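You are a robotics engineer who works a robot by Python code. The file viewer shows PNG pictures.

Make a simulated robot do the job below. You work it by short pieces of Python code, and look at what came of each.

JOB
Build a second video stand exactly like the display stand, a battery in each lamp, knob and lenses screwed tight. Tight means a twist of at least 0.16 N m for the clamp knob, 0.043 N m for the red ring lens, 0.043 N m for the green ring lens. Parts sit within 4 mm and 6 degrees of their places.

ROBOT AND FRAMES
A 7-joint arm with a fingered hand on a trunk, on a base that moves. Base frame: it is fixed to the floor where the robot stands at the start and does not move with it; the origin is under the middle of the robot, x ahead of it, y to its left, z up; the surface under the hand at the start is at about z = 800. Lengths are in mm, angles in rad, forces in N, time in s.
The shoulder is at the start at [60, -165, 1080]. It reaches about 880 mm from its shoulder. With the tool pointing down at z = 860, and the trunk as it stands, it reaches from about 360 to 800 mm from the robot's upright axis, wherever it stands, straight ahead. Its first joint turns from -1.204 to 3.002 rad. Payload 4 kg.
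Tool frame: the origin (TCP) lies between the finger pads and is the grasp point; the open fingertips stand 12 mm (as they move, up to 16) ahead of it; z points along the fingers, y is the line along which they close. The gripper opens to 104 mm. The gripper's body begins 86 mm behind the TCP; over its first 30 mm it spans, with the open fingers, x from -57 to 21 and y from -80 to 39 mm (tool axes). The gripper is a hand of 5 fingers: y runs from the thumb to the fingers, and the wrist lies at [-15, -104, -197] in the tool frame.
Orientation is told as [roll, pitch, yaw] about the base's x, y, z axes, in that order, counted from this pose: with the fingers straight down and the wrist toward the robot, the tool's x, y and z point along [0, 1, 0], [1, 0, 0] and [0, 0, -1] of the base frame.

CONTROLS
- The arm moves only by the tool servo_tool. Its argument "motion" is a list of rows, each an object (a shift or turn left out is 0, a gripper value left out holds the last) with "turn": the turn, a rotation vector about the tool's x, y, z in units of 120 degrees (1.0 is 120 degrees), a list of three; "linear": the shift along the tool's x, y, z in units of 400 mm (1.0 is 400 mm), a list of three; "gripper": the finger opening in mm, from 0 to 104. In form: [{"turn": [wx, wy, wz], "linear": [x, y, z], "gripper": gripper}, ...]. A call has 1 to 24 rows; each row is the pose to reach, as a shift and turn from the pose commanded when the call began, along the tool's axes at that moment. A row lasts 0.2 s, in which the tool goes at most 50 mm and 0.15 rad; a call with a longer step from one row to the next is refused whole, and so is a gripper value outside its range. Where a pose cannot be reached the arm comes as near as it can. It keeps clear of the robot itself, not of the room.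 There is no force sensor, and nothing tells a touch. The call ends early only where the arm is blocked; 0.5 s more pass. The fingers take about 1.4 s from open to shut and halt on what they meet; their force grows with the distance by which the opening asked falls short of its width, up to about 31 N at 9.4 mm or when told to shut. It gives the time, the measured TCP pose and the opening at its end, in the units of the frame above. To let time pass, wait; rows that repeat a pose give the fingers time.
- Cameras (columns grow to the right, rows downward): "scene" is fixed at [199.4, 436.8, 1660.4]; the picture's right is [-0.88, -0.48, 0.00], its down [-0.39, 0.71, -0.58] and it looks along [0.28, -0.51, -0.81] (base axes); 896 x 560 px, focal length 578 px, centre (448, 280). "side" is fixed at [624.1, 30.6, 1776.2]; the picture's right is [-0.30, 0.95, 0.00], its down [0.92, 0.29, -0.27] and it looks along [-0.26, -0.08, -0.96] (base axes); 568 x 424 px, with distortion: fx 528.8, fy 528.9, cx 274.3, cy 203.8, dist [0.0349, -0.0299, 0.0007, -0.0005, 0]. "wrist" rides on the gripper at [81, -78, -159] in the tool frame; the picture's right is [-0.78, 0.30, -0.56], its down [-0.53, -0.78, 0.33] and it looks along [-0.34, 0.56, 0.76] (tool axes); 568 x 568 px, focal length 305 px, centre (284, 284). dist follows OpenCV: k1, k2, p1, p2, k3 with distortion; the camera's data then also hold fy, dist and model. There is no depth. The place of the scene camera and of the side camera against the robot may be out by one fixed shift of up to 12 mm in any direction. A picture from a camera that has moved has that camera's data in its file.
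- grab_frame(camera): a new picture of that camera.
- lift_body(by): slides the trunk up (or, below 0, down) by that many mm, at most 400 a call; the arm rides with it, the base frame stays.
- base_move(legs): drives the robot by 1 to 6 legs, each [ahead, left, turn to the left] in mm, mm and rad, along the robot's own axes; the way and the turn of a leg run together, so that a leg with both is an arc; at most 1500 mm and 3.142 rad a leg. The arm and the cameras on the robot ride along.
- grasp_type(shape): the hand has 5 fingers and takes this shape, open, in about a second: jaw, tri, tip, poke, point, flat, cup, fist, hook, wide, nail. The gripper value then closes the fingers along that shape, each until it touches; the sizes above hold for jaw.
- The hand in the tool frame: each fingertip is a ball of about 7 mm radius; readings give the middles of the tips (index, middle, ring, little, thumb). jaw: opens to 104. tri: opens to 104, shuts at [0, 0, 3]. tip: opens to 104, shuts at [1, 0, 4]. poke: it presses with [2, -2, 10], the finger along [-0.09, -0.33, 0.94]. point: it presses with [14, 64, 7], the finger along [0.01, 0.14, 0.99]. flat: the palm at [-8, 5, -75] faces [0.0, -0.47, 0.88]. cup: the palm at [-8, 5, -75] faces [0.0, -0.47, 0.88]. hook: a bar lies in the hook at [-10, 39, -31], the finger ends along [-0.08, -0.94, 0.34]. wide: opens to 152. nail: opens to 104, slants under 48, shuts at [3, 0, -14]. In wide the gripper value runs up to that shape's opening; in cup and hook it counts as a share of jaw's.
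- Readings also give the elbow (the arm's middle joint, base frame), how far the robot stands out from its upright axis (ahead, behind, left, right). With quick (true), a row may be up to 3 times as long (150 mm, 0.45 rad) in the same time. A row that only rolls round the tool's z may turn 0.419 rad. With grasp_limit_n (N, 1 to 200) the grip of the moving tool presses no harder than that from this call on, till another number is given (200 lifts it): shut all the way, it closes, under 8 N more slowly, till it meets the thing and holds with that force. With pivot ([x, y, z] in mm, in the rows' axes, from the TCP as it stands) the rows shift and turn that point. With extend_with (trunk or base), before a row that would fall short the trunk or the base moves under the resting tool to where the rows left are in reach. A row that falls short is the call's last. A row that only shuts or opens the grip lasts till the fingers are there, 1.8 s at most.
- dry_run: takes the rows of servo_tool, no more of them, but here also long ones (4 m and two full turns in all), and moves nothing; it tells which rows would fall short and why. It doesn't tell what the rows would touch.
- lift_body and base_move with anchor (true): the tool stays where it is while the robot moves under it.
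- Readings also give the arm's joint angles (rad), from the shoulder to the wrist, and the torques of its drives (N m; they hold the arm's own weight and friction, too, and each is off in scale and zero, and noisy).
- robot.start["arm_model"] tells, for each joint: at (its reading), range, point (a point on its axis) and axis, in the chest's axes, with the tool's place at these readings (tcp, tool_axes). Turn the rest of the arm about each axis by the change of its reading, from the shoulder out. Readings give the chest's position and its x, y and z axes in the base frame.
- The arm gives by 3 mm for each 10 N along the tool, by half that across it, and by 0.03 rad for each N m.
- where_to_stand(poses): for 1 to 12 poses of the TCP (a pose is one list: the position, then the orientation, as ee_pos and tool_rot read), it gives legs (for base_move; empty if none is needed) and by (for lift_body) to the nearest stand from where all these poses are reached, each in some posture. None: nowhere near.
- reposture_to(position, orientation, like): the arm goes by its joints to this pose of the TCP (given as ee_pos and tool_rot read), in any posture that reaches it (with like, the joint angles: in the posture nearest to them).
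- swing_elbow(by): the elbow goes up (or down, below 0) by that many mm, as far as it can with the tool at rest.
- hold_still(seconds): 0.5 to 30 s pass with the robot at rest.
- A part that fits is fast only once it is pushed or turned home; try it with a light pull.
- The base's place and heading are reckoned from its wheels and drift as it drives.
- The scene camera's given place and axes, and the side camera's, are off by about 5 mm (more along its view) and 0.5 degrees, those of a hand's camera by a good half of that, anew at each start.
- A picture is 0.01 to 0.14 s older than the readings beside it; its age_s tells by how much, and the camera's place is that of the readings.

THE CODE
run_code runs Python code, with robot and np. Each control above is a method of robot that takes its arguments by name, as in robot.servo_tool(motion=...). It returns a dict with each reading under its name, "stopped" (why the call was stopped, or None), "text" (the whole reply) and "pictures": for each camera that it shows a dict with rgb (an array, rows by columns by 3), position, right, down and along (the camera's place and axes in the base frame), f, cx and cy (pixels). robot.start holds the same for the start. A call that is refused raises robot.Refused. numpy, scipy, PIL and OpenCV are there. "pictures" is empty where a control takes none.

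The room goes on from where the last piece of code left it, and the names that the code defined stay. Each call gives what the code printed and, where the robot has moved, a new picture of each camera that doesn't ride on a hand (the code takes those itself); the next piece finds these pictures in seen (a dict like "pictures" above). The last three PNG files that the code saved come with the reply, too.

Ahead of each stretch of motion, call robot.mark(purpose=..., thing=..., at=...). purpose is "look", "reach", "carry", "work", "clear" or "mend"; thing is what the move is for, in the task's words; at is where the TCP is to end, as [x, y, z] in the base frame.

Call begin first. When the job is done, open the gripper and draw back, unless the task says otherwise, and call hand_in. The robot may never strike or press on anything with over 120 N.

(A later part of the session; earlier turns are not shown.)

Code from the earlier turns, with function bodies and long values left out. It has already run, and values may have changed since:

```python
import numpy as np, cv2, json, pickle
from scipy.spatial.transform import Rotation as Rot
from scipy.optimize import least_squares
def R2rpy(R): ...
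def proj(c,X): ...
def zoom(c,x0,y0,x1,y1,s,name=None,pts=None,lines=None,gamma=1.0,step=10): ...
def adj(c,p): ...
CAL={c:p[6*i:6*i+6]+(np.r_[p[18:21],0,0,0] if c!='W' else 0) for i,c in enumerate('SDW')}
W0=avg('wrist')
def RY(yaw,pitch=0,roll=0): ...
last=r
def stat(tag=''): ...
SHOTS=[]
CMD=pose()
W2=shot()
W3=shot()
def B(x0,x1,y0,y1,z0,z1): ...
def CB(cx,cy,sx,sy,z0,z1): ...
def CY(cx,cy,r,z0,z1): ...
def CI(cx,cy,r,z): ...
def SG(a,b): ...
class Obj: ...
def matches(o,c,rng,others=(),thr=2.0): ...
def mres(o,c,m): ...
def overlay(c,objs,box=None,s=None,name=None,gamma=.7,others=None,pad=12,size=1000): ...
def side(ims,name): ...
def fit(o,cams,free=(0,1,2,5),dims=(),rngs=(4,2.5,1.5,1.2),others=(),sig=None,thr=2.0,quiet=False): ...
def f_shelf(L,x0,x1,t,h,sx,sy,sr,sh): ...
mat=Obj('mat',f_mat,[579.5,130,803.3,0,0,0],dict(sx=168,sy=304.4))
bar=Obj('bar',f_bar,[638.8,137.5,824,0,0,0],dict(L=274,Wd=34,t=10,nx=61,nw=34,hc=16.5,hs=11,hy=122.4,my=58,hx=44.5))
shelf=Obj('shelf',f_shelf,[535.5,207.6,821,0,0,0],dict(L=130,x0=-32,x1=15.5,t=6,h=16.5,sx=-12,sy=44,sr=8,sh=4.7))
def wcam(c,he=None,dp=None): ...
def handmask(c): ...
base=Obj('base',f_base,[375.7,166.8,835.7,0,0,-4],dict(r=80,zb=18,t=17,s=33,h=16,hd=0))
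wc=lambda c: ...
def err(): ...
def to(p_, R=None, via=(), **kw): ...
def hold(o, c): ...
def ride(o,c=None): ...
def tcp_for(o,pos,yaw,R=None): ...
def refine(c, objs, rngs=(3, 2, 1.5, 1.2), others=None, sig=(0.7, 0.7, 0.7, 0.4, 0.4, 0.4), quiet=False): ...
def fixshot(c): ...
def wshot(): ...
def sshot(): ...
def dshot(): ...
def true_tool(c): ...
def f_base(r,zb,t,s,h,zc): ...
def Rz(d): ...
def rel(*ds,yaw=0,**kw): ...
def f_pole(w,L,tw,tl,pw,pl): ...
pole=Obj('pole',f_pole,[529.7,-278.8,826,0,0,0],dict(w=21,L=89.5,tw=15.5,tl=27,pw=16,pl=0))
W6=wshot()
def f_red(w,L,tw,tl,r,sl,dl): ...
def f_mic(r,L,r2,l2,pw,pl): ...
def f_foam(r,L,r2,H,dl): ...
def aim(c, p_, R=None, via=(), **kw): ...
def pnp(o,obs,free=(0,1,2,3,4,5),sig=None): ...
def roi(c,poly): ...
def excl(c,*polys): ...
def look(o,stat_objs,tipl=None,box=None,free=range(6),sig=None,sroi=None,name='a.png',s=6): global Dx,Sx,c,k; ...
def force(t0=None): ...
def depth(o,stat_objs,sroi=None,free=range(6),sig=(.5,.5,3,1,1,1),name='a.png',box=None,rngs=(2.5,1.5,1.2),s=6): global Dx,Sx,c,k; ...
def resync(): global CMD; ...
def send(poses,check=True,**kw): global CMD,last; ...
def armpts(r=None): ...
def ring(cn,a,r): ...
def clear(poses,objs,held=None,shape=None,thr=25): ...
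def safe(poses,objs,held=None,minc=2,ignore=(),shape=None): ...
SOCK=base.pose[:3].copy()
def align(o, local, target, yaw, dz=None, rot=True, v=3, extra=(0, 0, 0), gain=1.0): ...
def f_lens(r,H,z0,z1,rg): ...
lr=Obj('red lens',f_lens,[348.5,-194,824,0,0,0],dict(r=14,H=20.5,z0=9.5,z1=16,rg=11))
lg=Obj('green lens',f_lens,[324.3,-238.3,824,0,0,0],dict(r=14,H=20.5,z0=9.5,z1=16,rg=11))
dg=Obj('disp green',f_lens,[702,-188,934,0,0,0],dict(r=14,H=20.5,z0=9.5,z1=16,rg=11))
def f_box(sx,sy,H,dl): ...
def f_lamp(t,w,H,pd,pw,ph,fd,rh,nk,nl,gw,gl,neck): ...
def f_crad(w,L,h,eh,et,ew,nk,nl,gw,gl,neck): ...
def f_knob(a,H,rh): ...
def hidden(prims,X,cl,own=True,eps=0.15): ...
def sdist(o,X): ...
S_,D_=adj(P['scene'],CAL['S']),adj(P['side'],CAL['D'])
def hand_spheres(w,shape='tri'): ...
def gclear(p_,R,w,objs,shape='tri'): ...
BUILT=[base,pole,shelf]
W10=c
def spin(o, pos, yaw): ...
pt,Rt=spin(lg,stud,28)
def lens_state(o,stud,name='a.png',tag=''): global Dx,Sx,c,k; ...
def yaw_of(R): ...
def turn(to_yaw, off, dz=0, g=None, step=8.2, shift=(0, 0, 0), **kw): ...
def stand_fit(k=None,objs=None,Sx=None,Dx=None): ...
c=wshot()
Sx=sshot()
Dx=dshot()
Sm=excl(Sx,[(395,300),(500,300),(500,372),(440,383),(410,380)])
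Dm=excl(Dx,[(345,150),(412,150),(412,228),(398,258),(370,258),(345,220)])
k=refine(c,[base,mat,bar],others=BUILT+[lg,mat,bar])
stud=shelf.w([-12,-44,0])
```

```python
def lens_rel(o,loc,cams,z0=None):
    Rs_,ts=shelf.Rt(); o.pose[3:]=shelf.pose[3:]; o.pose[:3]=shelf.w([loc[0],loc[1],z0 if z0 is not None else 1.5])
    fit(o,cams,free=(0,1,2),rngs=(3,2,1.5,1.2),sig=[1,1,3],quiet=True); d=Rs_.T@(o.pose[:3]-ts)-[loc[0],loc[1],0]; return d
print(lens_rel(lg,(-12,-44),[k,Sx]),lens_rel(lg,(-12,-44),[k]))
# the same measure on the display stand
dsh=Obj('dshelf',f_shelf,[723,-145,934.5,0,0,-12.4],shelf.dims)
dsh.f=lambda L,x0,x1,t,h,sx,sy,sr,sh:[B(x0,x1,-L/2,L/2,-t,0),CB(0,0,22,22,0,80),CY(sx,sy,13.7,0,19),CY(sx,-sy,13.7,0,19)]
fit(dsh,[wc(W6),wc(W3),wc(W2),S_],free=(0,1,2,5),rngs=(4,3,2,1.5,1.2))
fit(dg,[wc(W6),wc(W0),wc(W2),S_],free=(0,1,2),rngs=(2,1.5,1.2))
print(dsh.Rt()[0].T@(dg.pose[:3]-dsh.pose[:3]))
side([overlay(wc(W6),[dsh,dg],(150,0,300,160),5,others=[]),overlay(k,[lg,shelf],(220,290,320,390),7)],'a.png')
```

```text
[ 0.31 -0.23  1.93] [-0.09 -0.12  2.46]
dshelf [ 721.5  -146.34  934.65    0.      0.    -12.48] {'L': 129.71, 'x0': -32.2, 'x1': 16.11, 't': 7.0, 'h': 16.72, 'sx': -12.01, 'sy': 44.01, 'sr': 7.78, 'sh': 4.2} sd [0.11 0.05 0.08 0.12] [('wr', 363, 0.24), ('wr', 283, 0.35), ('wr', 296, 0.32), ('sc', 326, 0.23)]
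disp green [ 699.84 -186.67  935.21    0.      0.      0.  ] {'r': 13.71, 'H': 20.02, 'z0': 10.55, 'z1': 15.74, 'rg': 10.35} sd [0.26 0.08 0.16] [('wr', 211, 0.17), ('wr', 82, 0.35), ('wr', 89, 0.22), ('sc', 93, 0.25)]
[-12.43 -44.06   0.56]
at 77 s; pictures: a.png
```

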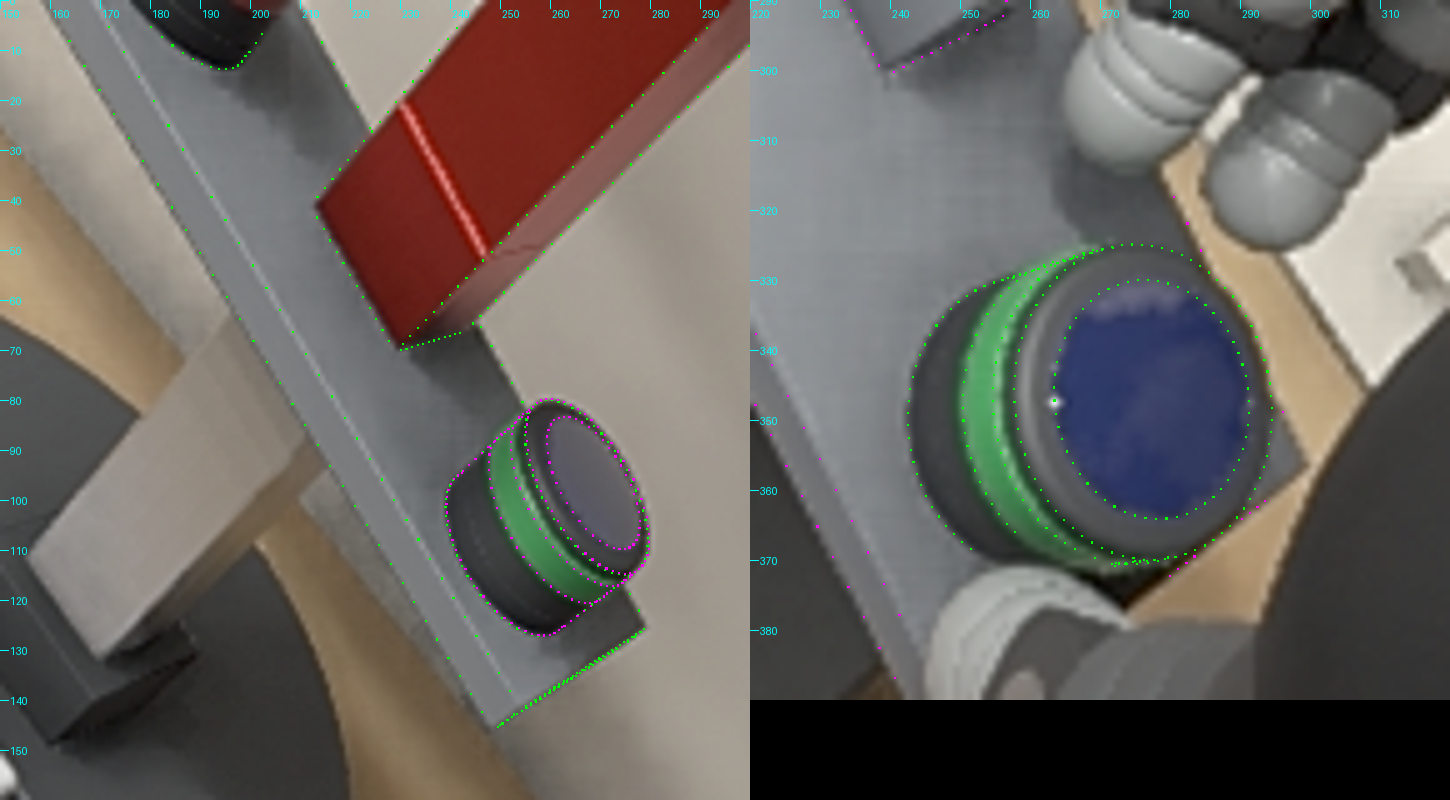

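```python
OFF=np.array([1.0,.3,0])
def lens_look(o,loc,show=True):
    global c,k,Sx,Dx,stud
    c=wshot(); Sx=sshot(); Dx=dshot(); Sx['cam']='scene'; Dx['cam']='side'
    k=refine(c,[base,mat,bar],others=BUILT+[o,mat,bar],quiet=True)
    fit(shelf,[k],free=range(6),rngs=(5,3,2,1.5,1.2),others=BUILT+[o],sig=[1,1,.5,3,1,3],quiet=True); stud=shelf.w([*loc,0])
    d=lens_rel(o,loc,[k]); print('shelf',shelf.pose,'lens',d,'| dp',c['dp']*[1,1,1,57,57,57],'\n   tips',np.array(last['fingertips'])[[0,1,4]].ravel(),'open',last['opening'],'torq',last['joint torques'])
    return overlay(k,[o,shelf,pole],(190,260,340,420),4)
def stroke(o,y1,lift=0,force_n=7,shift=(0,0,0)):
    tt=true_tool(c); want=o.w([0,0,13.5])+[0,0,4]-tt[1]@OFF; d=want-tt[0]; print('regrip shift',d)
    send([(CMD[0]+d,CMD[1],0),(CMD[0]+d,CMD[1],0)],grasp_limit_n=force_n)
    turn(y1,OFF,dz=lift,shift=shift)
def back(y0,w=38,dz=0):
    send([(CMD[0],CMD[1],w)]); turn(y0,OFF,dz=dz)
stroke(lg,-76,lift=2.3,shift=(0,.6,0)); im1=lens_look(lg,(-12,-44))
back(28); im2=lens_look(lg,(-12,-44)); side([im1,im2],'a.png')
```

```text
regrip shift [-2.01 -2.36  0.49]
turn t 81.8 pos [360.4 123.3 954.4] rpy [  0.17   0.46 -76.09] | meas-cmd [-0.3   0.09 -0.63] [ 0.09  0.07 -0.09] | open 19.2 elbow [234.7, -83.3, 1207.2]
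shelf [378.05 167.75 936.84   2.4   -6.47  -5.89] lens [0.38 0.04 2.27] | dp [-0.66 -0.    0.63  0.1   0.02 -0.04] 
   tips [  8.1  15.9   5.6  -8.2  16.6   4.    0.2 -19.5   2.6] open 19.2 torq [14.91, 0.34, 6.79, -0.31, -0.29, -1.28, 0.14]
turn t 86.5 pos [360.2 121.5 955. ] rpy [ 0.34  0.74 28.02] | meas-cmd [-1.75 -0.64 -0.03] [-0.07  0.41  0.02] | open 37.1 elbow [118.8, -200.1, 1248.3]
shelf [377.93 168.27 936.23   2.72  -4.28  -5.57] lens [0.09 0.09 1.55] | dp [ 0.86  1.31 -0.09  0.01 -0.06 -0.41] 
   tips [  9.   26.6   4.5  -8.   26.6   3.2  -0.4 -27.2   2.9] open 37.1 torq [11.33, -2.42, 7.36, -0.57, -0.31, 0.51, 0.12]
at 87 s; pictures: scene, side, a.png
```

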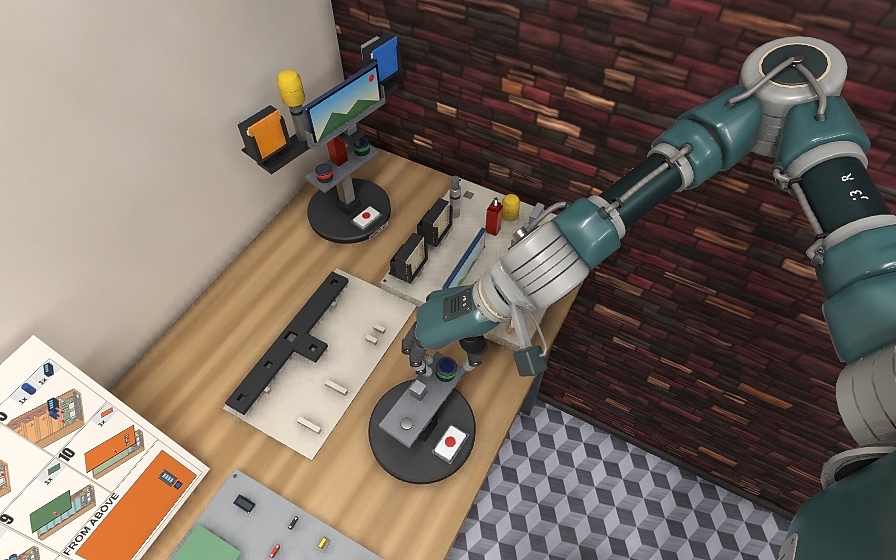

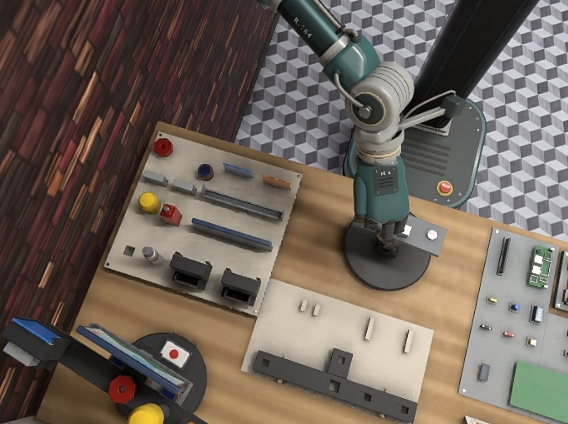

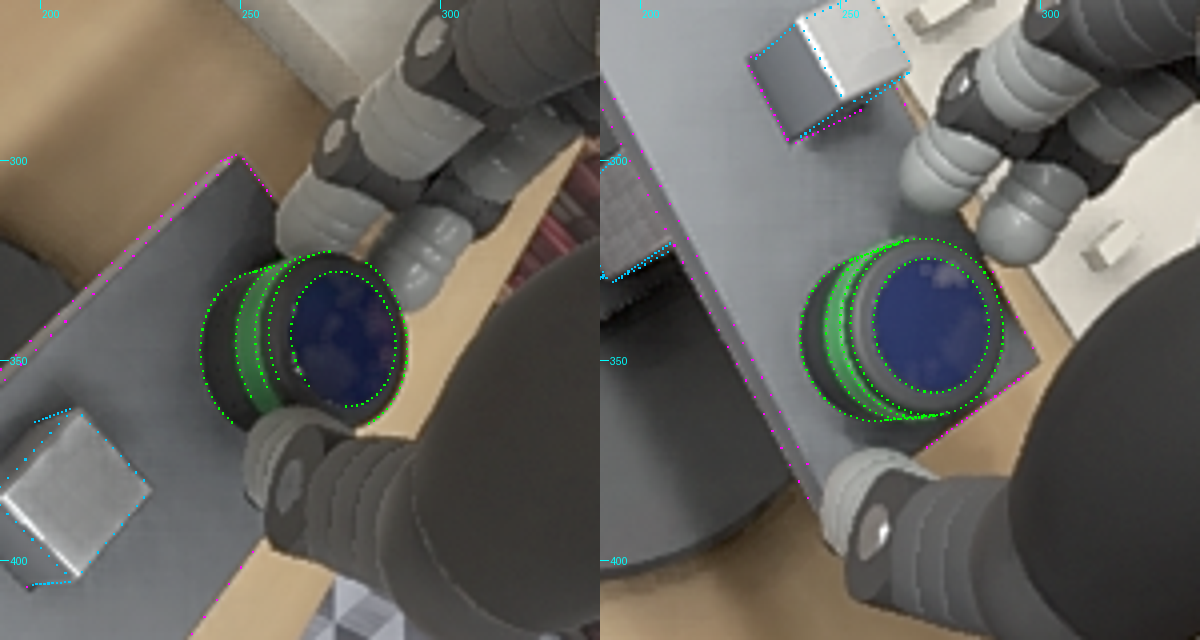

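```python
def nominal(loc,h): return SOCK+Rz(-5.2)@np.array([loc[0],loc[1],97.7+h+13.5])
def stroke2(o,loc,y1,h,force_n=7):
    d=nominal(loc,h)-o.w([0,0,13.5]); print('to level',d); stroke(o,y1,lift=d[2],shift=(d[0],d[1],0),force_n=force_n)
stroke2(lg,(-12,-44),-76,.3); im1=lens_look(lg,(-12,-44))
back(28); im2=lens_look(lg,(-12,-44)); side([im1,im2],'a.png')
```

```text
to level [ 1.69  0.64 -0.19]
regrip shift [-0.19  1.4  -2.44]
turn t 91.0 pos [360.8 125.2 952.9] rpy [  0.11   0.69 -75.8 ] | meas-cmd [-1.4  -0.05  0.5 ] [0.3  0.18 0.2 ] | open 21.1 elbow [237.5, -80.1, 1213.7]
shelf [378.1  168.5  936.     1.75  -4.77  -5.26] lens [ 0.31 -0.39  1.72] | dp [-0.64  0.31  0.1   0.16  0.01  0.01] 
   tips [  9.8  16.3   3.7  -9.   16.9   4.1   0.  -18.2   3.5] open 21.1 torq [14.5, -0.96, 6.85, -0.63, -0.41, -0.34, 0.15]
turn t 95.7 pos [362.7 124.5 952.1] rpy [ 0.29  0.52 28.19] | meas-cmd [-0.75  0.32 -0.3 ] [-0.02  0.18  0.19] | open 37.9 elbow [126.3, -195.6, 1257.2]
shelf [378.47 168.09 935.45   4.32   0.33  -5.07] lens [-0.42  0.13  2.44] | dp [ 0.47  0.71 -0.1  -0.   -0.01 -0.22] 
   tips [  8.8  25.9   4.2  -9.2  25.9   3.5   0.4 -26.8   2.8] open 37.9 torq [11.69, -3.4, 7.39, -0.65, -0.3, 0.5, 0.13]
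at 96 s; pictures: scene, side, a.png
```

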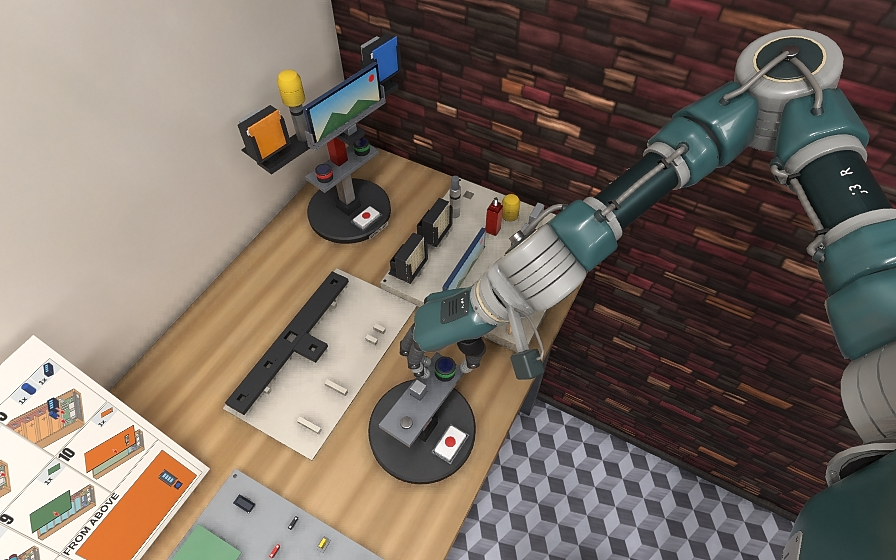

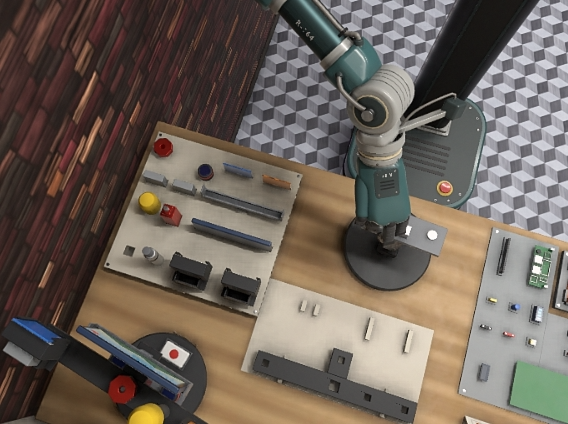

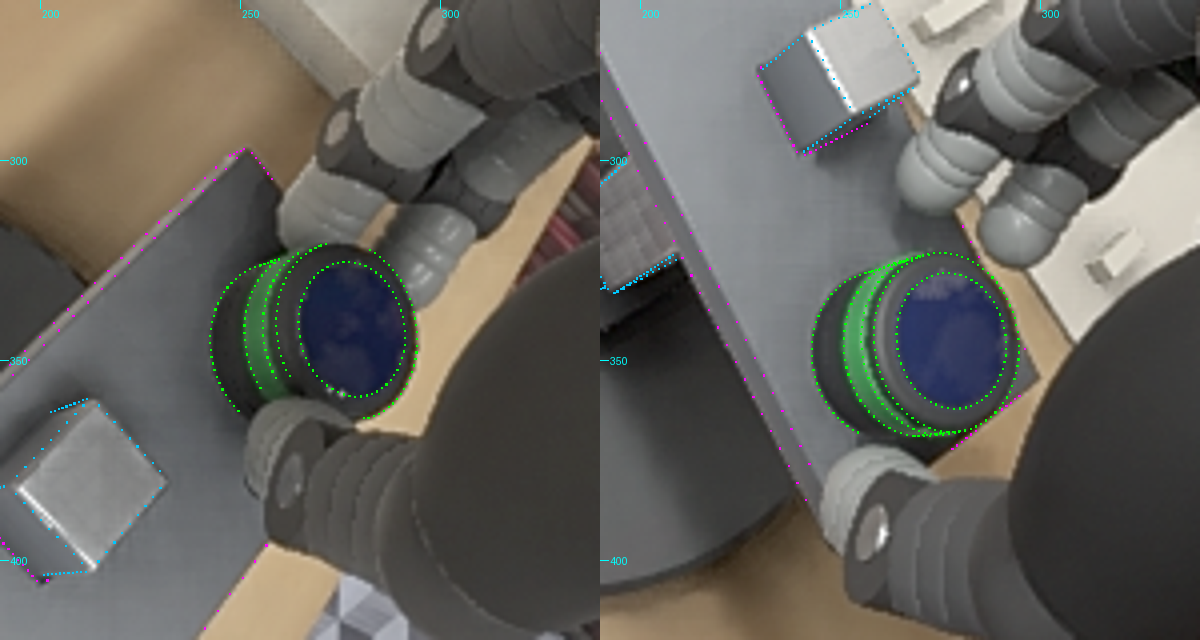

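```python
def f_lens2(r,H,z0,z1,rg,rr,rt,zb,zt): return [CY(0,0,r,zb,zt),CI(0,0,rr,z0),CI(0,0,rr,z1),CI(0,0,rg,H)]
zoom(k,235,315,305,380,16,'a.png',gamma=.6)
zoom(wc(W6),232,72,288,134,16,'b.png',gamma=.6)
zoom(wc(W10),170,270,285,385,10,'c.png',gamma=.6)
```

```text
at 96 s; pictures: a.png, b.png, c.png
```

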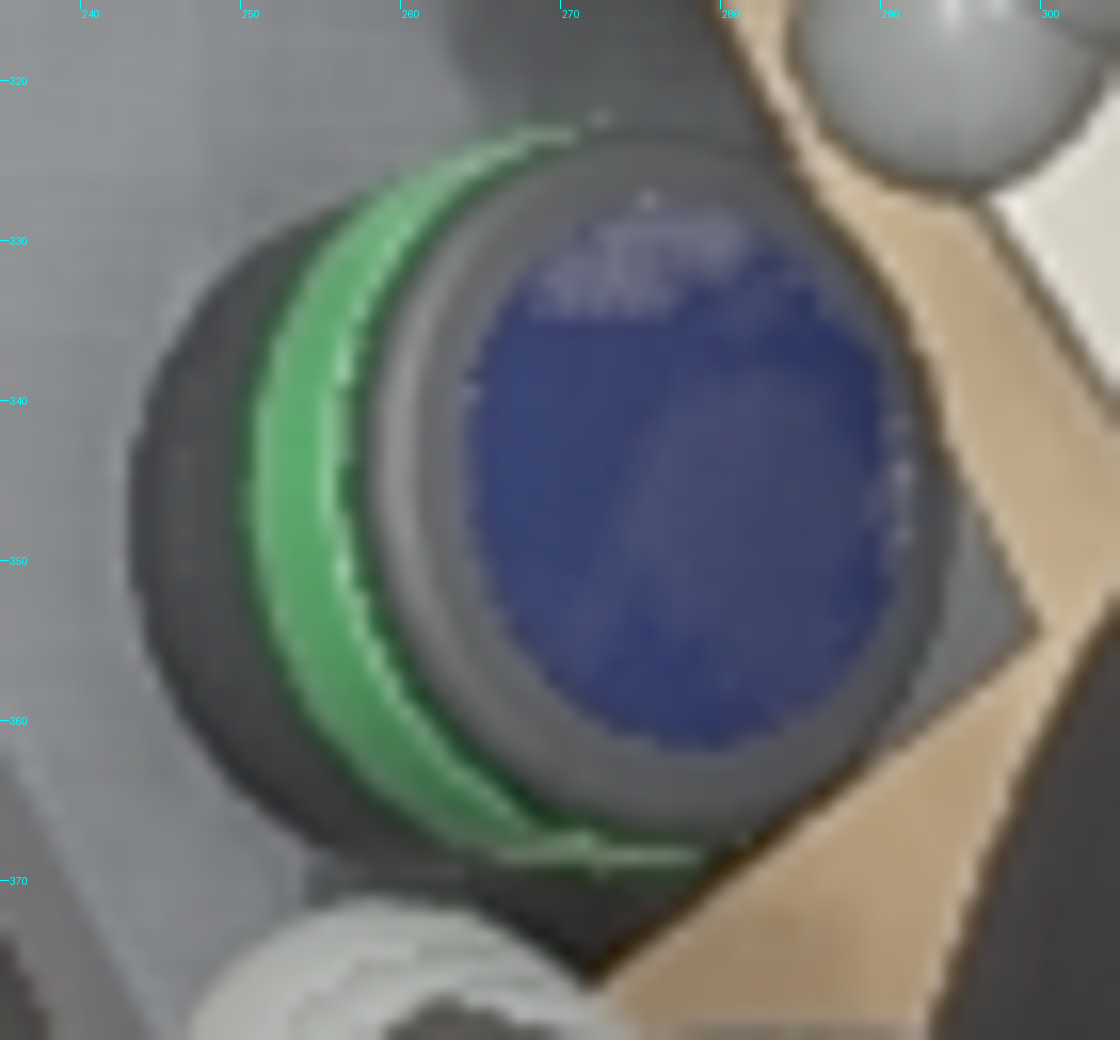

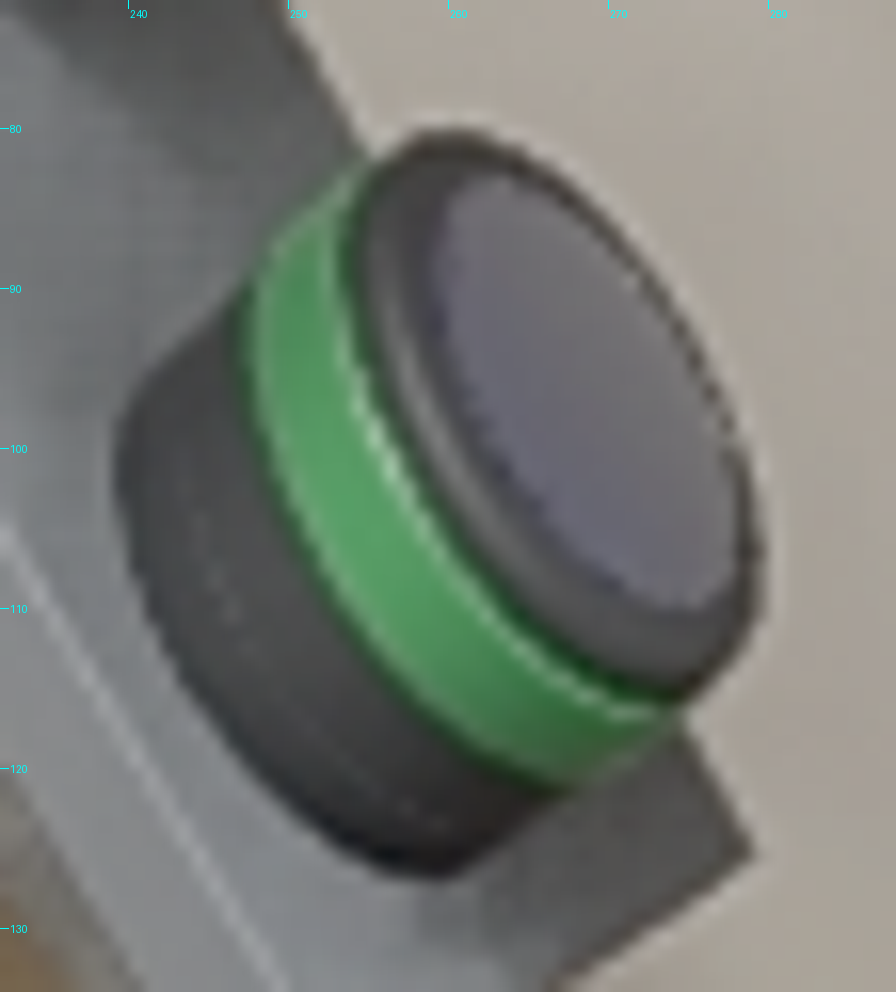

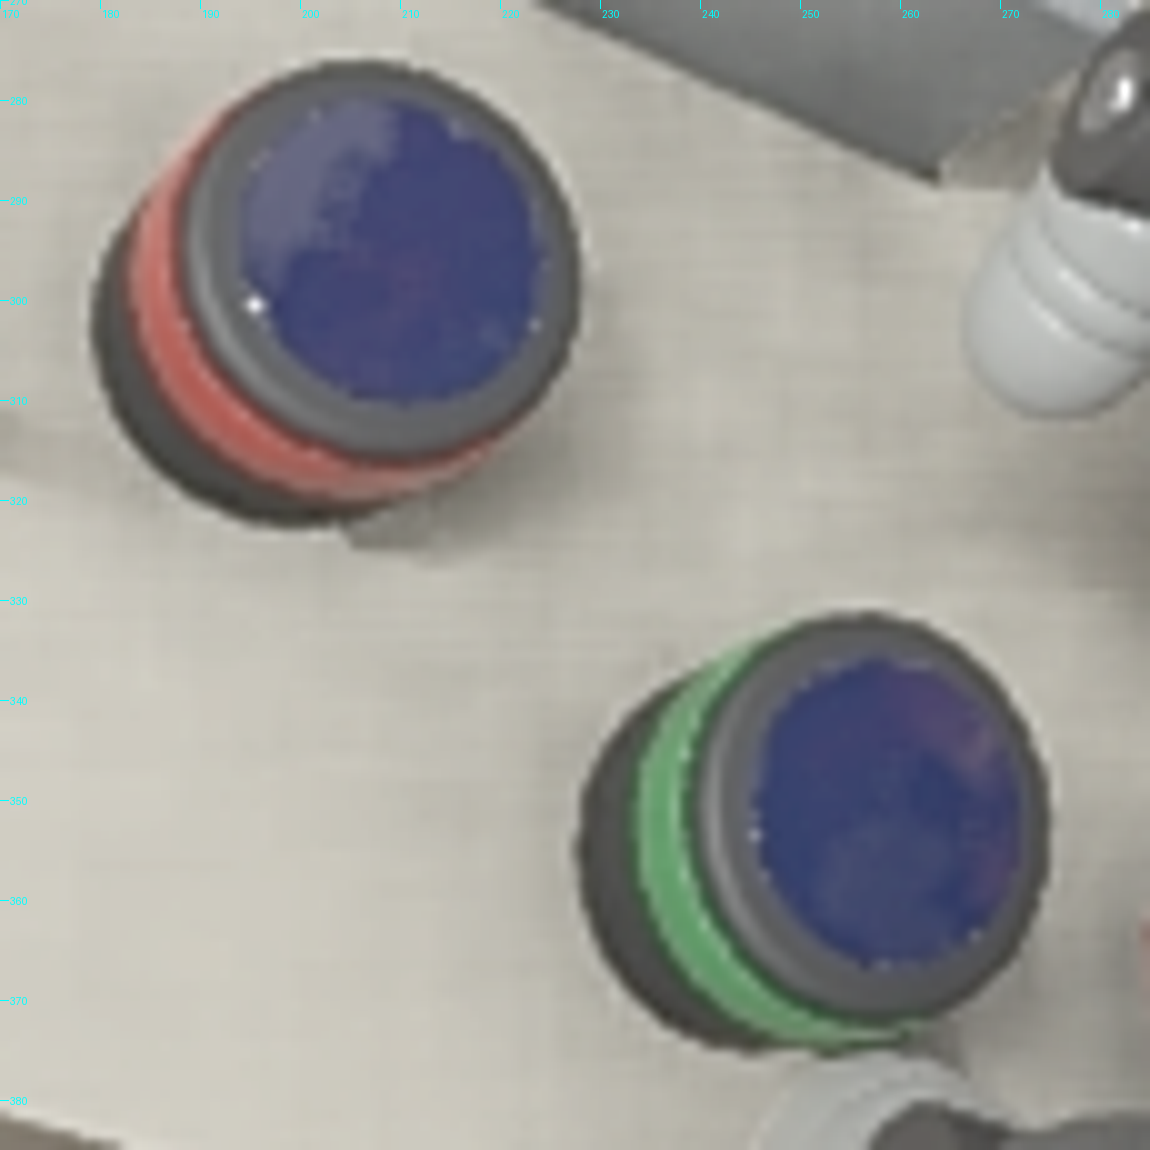

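```python
def f_lens(H,z0,z1,rg,rr,rt,zb,zt,rb): return [('solid',0,0,13.2,.3,19),CI(0,0,rb,zb),CI(0,0,rt,zt),CI(0,0,rr,z0),CI(0,0,rr,z1),CI(0,0,rg,H)]
LDm=dict(H=20.3,z0=11,z1=16,rg=10.4,rr=14.2,rt=13.3,zb=.6,zt=19.3,rb=13.6)
lg0=Obj('lg0',f_lens,[325.14,-237.01,823.9,0,0,0],LDm); lr.f=f_lens; lr.dims=dict(LDm); lr.pose[2]=823.9; dg.f=f_lens; dg.dims=dict(LDm); dg.pose[2]=934.65
def multifit(items,dims,rngs=(2,1.5,1.2)):
    keys=list(dims); x=np.r_[[items[0][0].dims[k_] for k_ in keys],np.concatenate([o.pose[:2] for o,_ in items])]; x0=x.copy()
    def put(x):
        for i,(o,_) in enumerate(items):
            o.dims.update(dict(zip(keys,x[:len(keys)]))); o.pose[:2]=x[len(keys)+2*i:len(keys)+2*i+2]
    for rng in rngs:
        put(x); ms=[(o,c_,matches(o,c_,rng)) for o,cs_ in items for c_ in cs_]; ms=[m for m in ms if m[2]]
        def f(x): put(x); return np.r_[np.concatenate([mres(*m)/.3 for m in ms]),(x-x0)*2]
        x=least_squares(f,x,loss='cauchy').x
    put(x); print([o for o,_ in items])
multifit([(lg0,[wc(W10),S_,D_]),(lr,[wc(W10),S_,D_]),(dg,[wc(W6)])],LDm)
LDm=dict(lr.dims); lg.f=f_lens; lg.dims=dict(LDm)
def f_sl(gap,sy):
    pr=[B(-32.2,16.1,-64.85,64.85,-7,0),CY(-12,-sy,7.78,0,4.2)]
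    for p_ in f_lens(**LDm):
        p_=list(p_); p_[1]+=-12; p_[2]+=sy; p_[4]+=gap
        if p_[0]=='solid': p_[5]+=gap
        pr.append(tuple(p_))
    return pr
def gapfit(cw,sy,cams=(),pose0=None,f=None):
    o=Obj('sl',f or f_sl,pose0 if pose0 is not None else shelf.pose,dict(gap=1.5,sy=sy))
    fit(o,[wc(cw)]+list(cams),free=range(6),dims=('gap',),rngs=(3,2,1.5,1.2),others=[pole],sig=[1,1,1,3,3,3,3]); return o
ws=[s_ for s_ in SHOTS if s_['cam']=='wrist'][-7:]
P0=[[378.5,168.7,934.4,1,0,-3],[378.5,168.3,935,3,0,-4.8],[378.7,168.2,935.1,4.3,0,-5.4],[378.05,167.75,936.84,2.4,-6.47,-5.89],[377.93,168.27,936.23,2.72,-4.28,-5.57],[378.1,168.5,936,1.75,-4.77,-5.26],[378.47,168.09,935.45,4.32,.33,-5.07]]
ims=[]
for cw,p0_ in zip(ws,P0):
    refine(cw,[base,mat,bar],others=BUILT+[mat,bar],quiet=True)
    y_=yaw_of(cw['tool'][1]); Sq=adj(SHOTS[cw['id']+1],CAL['S']); Sq['cam']='scene'
    o=gapfit(cw,-44,[excl(Sq,[(395,300),(500,300),(500,372),(456,372),(456,352),(433,352),(433,379),(410,380)])] if y_>0 else [],p0_); ims.append(overlay(wc(cw),[o],(200,280,320,400),4))
side(ims[:3],'a.png');side(ims[3:],'b.png')
```

```text
[lg0 [ 325.09 -237.01  823.9     0.      0.      0.  ] {'H': 20.49, 'z0': 11.0, 'z1': 18.27, 'rg': 10.27, 'rr': 14.1, 'rt': 13.85, 'zb': 0.54, 'zt': 19.04, 'rb': 13.81}, red lens [ 349.3  -193.43  823.9     0.      0.      0.  ] {'H': 20.49, 'z0': 11.0, 'z1': 18.27, 'rg': 10.27, 'rr': 14.1, 'rt': 13.85, 'zb': 0.54, 'zt': 19.04, 'rb': 13.81}, disp green [ 700.13 -186.71  934.65    0.      0.      0.  ] {'H': 20.49, 'z0': 11.0, 'z1': 18.27, 'rg': 10.27, 'rr': 14.1, 'rt': 13.85, 'zb': 0.54, 'zt': 19.04, 'rb': 13.81}]
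sl [378.48 168.75 934.65   0.06   0.01  -2.93] {'gap': 2.44, 'sy': -44.0} sd [0.1  0.05 0.19 0.17 0.29 0.1  0.25] [('wr', 432, 0.19), ('sc', 299, 0.19)]
sl [377.88 168.81 935.56   1.63  -0.45  -3.88] {'gap': 2.02, 'sy': -44.0} sd [0.05 0.04 0.22 0.22 0.25 0.08 0.22] [('wr', 477, 0.18)]
sl [378.78 168.11 935.1    4.38  -0.3   -5.37] {'gap': 2.15, 'sy': -44.0} sd [0.09 0.05 0.17 0.16 0.25 0.1  0.23] [('wr', 511, 0.19), ('sc', 323, 0.2)]
sl [378.18 167.8  936.92   1.91  -5.48  -5.72] {'gap': 1.74, 'sy': -44.0} sd [0.06 0.05 0.24 0.25 0.27 0.09 0.21] [('wr', 482, 0.19)]
sl [378.01 168.34 936.23   2.52  -4.67  -5.64] {'gap': 1.43, 'sy': -44.0} sd [0.08 0.04 0.15 0.14 0.24 0.09 0.26] [('wr', 523, 0.18), ('sc', 323, 0.22)]
sl [378.24 168.44 936.18   1.62  -3.78  -5.2 ] {'gap': 1.56, 'sy': -44.0} sd [0.05 0.05 0.23 0.24 0.26 0.08 0.22] [('wr', 485, 0.19)]
sl [378.7  168.18 935.36   4.09  -0.21  -5.17] {'gap': 1.57, 'sy': -44.0} sd [0.08 0.04 0.15 0.14 0.25 0.1  0.21] [('wr', 520, 0.18), ('sc', 333, 0.2)]
at 96 s; pictures: a.png, b.png
```

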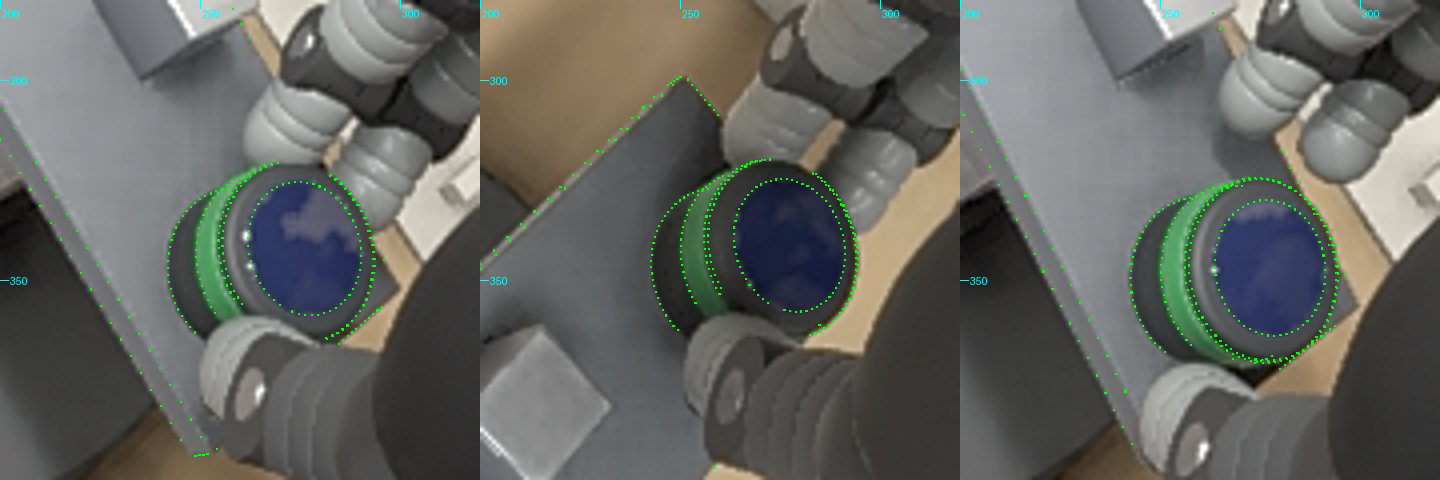

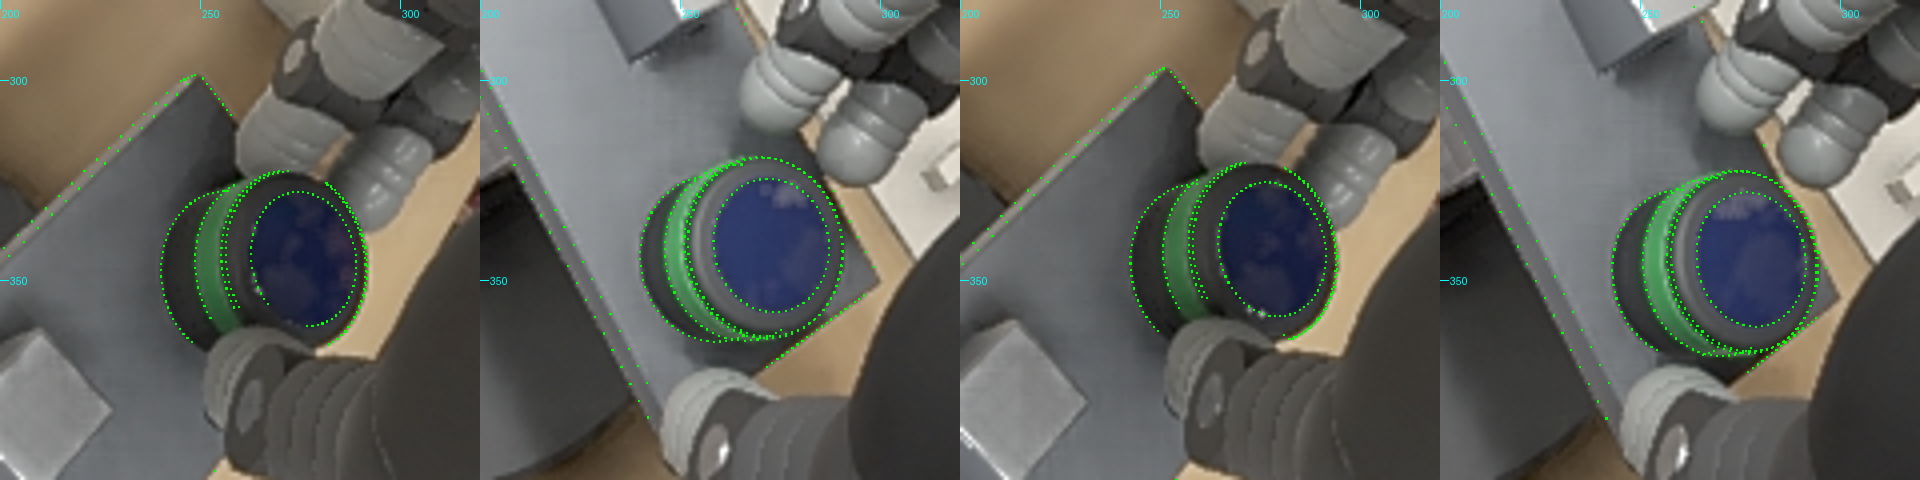

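```python
def scene_mask(Sq,o):
    u=proj(Sq,o.w([0,0,10])); x,y=u
    return excl(Sq,[(x-55,y-90),(x+60,y-90),(x+60,y+5),(x+11.5,y+5),(x+11.5,y-15),(x-11.5,y-15),(x-11.5,y+12),(x-40,y+13)])
GAPS=[]
def lens_look(o,loc,free=True):
    global c,k,Sx,Dx
    c=wshot(); Sx=sshot(); Sx['cam']='scene'
    k=refine(c,[base,mat,bar],others=BUILT+[o,mat,bar],quiet=True)
    fit(shelf,[k],free=range(6),rngs=(5,3,2),others=BUILT+[o],sig=[1,1,.5,3,3,3],quiet=True)
    g=Obj('sl',f_sl,shelf.pose,dict(gap=GAPS[-1] if GAPS else 1.3,sy=loc[1]))
    fit(g,[k]+([scene_mask(Sx,o)] if free else []),free=range(6),dims=('gap',),rngs=(3,2,1.5,1.2),others=[pole],sig=[1,1,1,3,3,3,3],quiet=True)
    shelf.pose[:]=g.pose; o.pose[:]=np.r_[shelf.w([*loc,g.dims['gap']]),shelf.pose[3:]]; GAPS.append(g.dims['gap'])
    tt=true_tool(c)
    print('GAP %.2f'%g.dims['gap'],'shelf',shelf.pose,'dp',c['dp']*[1,1,1,57,57,57],'\n   in hand',tt[1].T@(o.w([0,0,13.5])-tt[0]),'tips',np.array(last['fingertips'])[[0,1,4]].ravel(),'open',last['opening'],'t7',last['joint torques'][6])
    return overlay(k,[g],(215,285,325,395),3)
def back(y0,w=38):
    y1=yaw_of(CMD[1]); n=int(np.ceil(abs(y0-y1)/14))+1; wts=np.ones(n); wts[[0,-1]]=.5; us=np.cumsum(wts)/wts.sum()
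    send([(CMD[0],CMD[1],w)]+[(CMD[0],CMD[1]@Rz(-(y0-y1)*u),w) for u in us])
lg.pose[:]=np.r_[shelf.w([-12,-44,1.5]),shelf.pose[3:]]
ims=[]
for i in range(3):
    stroke2(lg,(-12,-44),-76,1.0-.3*i); ims.append(lens_look(lg,(-12,-44),False))
    back(28); ims.append(lens_look(lg,(-12,-44)))
side(ims[::2],'a.png');side(ims[1::2],'b.png')
```

```text
to level [-0.1   1.47  1.6 ]
regrip shift [-0.5  -1.79 -0.66]
turn t 99.8 pos [360.6 125.3 953.8] rpy [  0.17   0.52 -75.97] | meas-cmd [-1.    0.37  0.46] [0.15 0.09 0.03] | open 17.6 elbow [238.9, -79.5, 1219.4]
GAP 1.30 shelf [378.62 168.36 936.62   1.34  -3.14  -5.7 ] dp [-0.75  0.1   0.31  0.26  0.22  0.31] 
   in hand [ 1.28 -0.65  3.96] tips [ 10.2  16.    5.   -9.4  15.4   4.   -1.2 -18.4   2.8] open 17.6 t7 0.17
GAP 1.45 shelf [378.73 168.39 935.4    4.67  -0.06  -5.63] dp [ 0.8   0.5  -0.26 -0.   -0.1  -0.05] 
   in hand [-1.57 -0.31  6.67] tips [  8.3  26.1   3.8  -8.7  26.1   3.9  -0.2 -27.2   3.1] open 36.9 t7 0.17
to level [0.16 1.07 1.76]
regrip shift [ 0.67 -2.52 -2.68]
turn t 107.3 pos [358.9 124.3 951.7] rpy [  0.23   0.11 -76.09] | meas-cmd [-2.29 -0.25 -0.72] [ 0.39  0.16 -0.09] | open 20.3 elbow [240.9, -78.1, 1219.8]
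GAP 1.13 shelf [378.26 168.01 936.8    2.36  -5.    -5.79] dp [-0.41  0.53  0.27  0.26 -0.    0.2 ] 
   in hand [ 1.63 -0.07  3.2 ] tips [  8.9  18.5   3.9  -8.8  16.6   4.1   0.2 -19.8   3.5] open 20.3 t7 0.21
GAP 1.21 shelf [378.75 168.31 935.27   3.49  -0.3   -5.28] dp [ 0.48  0.64 -0.91  0.01 -0.    0.03] 
   in hand [-1.28  1.01  5.43] tips [  9.3  25.9   4.6  -8.7  26.2   5.3  -1.3 -27.    3.2] open 36.1 t7 0.17
to level [-0.1   0.99  0.95]
regrip shift [ 1.74 -1.66 -1.42]
turn t 114.7 pos [361.  124.1 951.6] rpy [ -0.8   -0.06 -76.03] | meas-cmd [-0.58 -0.86 -0.36] [ 0.04  0.47 -0.03] | open 20.6 elbow [238.6, -78.7, 1225.9]
GAP 0.96 shelf [378.74 168.62 935.6   -0.26  -1.33  -5.82] dp [-0.7   1.13  0.8   0.26  0.11  0.56] 
   in hand [ 1.91 -0.92  2.74] tips [  9.6  17.3   3.9  -7.8  16.2   3.5   0.2 -18.6   3. ] open 20.6 t7 0.19
GAP 0.90 shelf [378.69 168.79 934.64   0.93  -0.5   -5.61] dp [ 0.28  0.9  -0.39 -0.    0.02 -0.07] 
   in hand [ 0.13 -0.62  3.54] tips [  8.5  26.2   4.7  -8.7  26.    4.1  -0.6 -27.2   3.1] open 36.7 t7 0.16
at 118 s; pictures: scene, side, a.png, b.png
```

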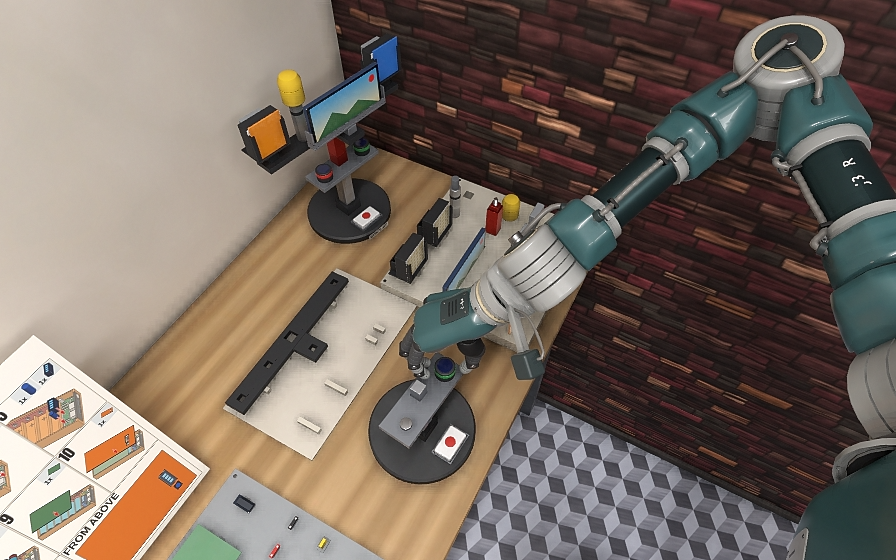

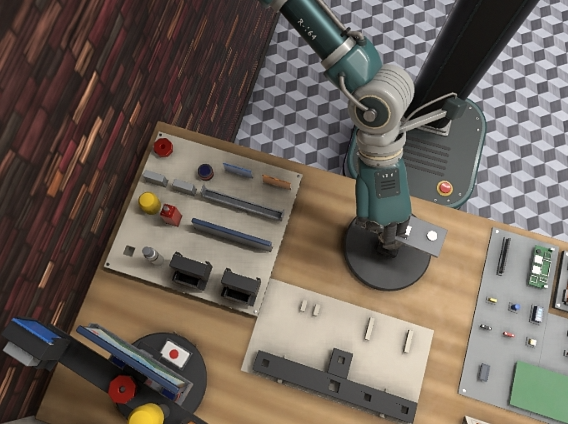

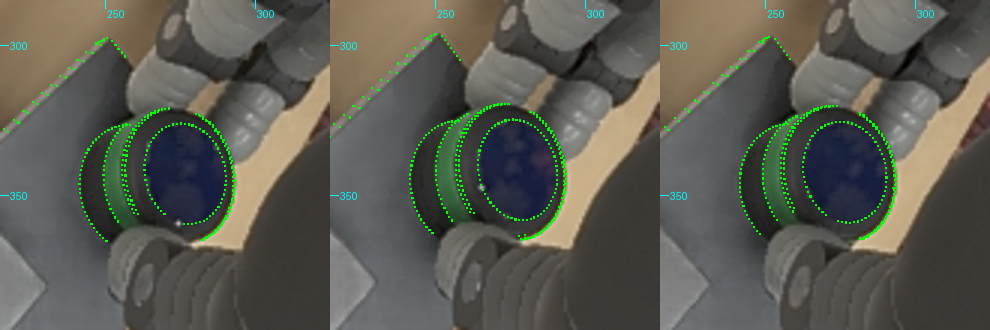

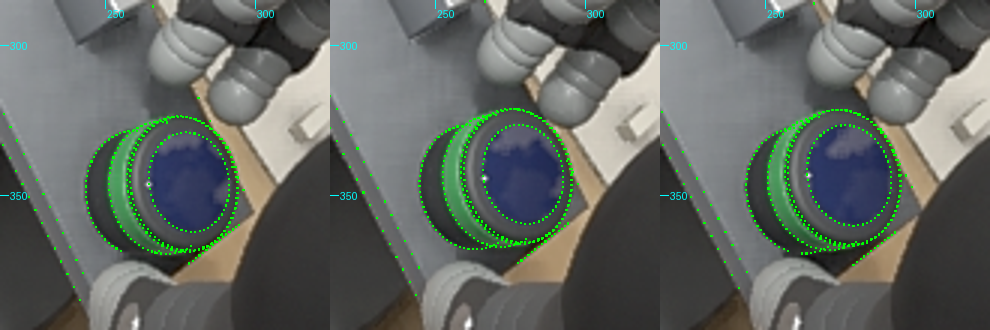

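```python
def turn(to_yaw,off,dz=0,g=None,step=8.2,shift=(0,0,0),**kw):
    y0=yaw_of(CMD[1]); dy=to_yaw-y0; n=int(np.ceil(abs(dy)/step))+1; wts=np.ones(n); wts[[0,-1]]=.5; us=np.cumsum(wts)/wts.sum()
    cen=CMD[0]+CMD[1]@np.array(off,float); ps=[]; tl=Rot.from_matrix(RY(y0).T@CMD[1]).as_rotvec()
    for u in us:
        R=RY(y0+u*dy)@Rot.from_rotvec(tl*(1-u)).as_matrix(); ps.append((cen+u*(np.array([0,0,dz])+shift)-R@np.array(off,float),R,g))
    send(ps,**kw); stat('turn')
ims=[]
for i in range(3):
    stroke2(lg,(-12,-44),-76,0.2-.2*i); ims.append(lens_look(lg,(-12,-44),False))
    if i<2: back(28); ims.append(lens_look(lg,(-12,-44)))
side(ims[::2],'a.png');side(ims[1::2],'b.png')
```

```text
to level [ 0.2  -0.17 -0.25]
regrip shift [-0.43 -1.21  0.47]
turn t 122.4 pos [359.9 124.7 951.6] rpy [ -0.46   0.23 -76.03] | meas-cmd [-0.21  0.04 -0.57] [ 0.11  0.5  -0.03] | open 23.3 elbow [242.5, -79.2, 1226.9]
GAP 0.74 shelf [378.14 168.22 936.47   2.8   -5.11  -6.57] dp [-0.23  0.25  0.44 -0.02 -0.17  1.1 ] 
   in hand [ 0.69 -0.8   4.  ] tips [  9.3  16.2   3.1  -9.1  17.3   3.   -0.9 -19.    1.6] open 23.3 t7 0.07
GAP 0.81 shelf [378.65 168.5  935.18   4.2   -0.4   -5.71] dp [ 0.31  1.88 -2.08  0.01  0.02 -0.37] 
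   in hand [-1.82  0.3   4.75] tips [  9.8  25.3   3.6  -9.9  26.5   4.   -0.9 -27.2   2.9] open 38.0 t7 0.21
to level [0.35 0.8  1.63]
regrip shift [ 1.32 -2.5  -0.75]
turn t 129.7 pos [359.2 124.8 953.5] rpy [ -0.06   0.29 -75.97] | meas-cmd [-1.33  0.77  0.45] [0.26 0.12 0.03] | open 22.4 elbow [238.6, -78.7, 1229.8]
GAP 0.41 shelf [378.27 168.74 935.84   0.32  -4.05  -4.91] dp [-0.41  0.74  0.   -0.01 -0.01  0.19] 
   in hand [ 2.41 -1.04  4.33] tips [  9.5  17.    4.5  -8.9  15.9   3.4  -0.6 -18.7   2. ] open 22.4 t7 0.11
GAP 0.43 shelf [378.71 168.28 935.21   3.27  -0.28  -4.82] dp [ 0.6   0.63  0.1   0.01 -0.07 -0.01] 
   in hand [-1.6   1.06  5.61] tips [  9.1  26.2   3.5  -9.5  26.4   3.8  -0.2 -27.2   3.5] open 38.6 t7 0.19
to level [-0.43  1.07  1.02]
regrip shift [ 1.91 -1.93 -1.61]
turn t 137.8 pos [361.4 124.8 952.4] rpy [ -0.23   0.11 -75.97] | meas-cmd [ 0.65  0.56 -0.07] [0.06 0.25 0.03] | open 20.9 elbow [239.7, -74.8, 1226.0]
GAP 0.20 shelf [378.39 168.64 935.59   0.17  -2.12  -4.61] dp [-1.18  0.23  0.4   0.11  0.01  0.05] 
   in hand [ 1.97 -0.74  3.44] tips [  9.1  16.6   4.   -9.5  16.    4.3  -0.2 -19.1   2.4] open 20.9 t7 0.16
at 138 s; pictures: scene, side, a.png, b.png
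```

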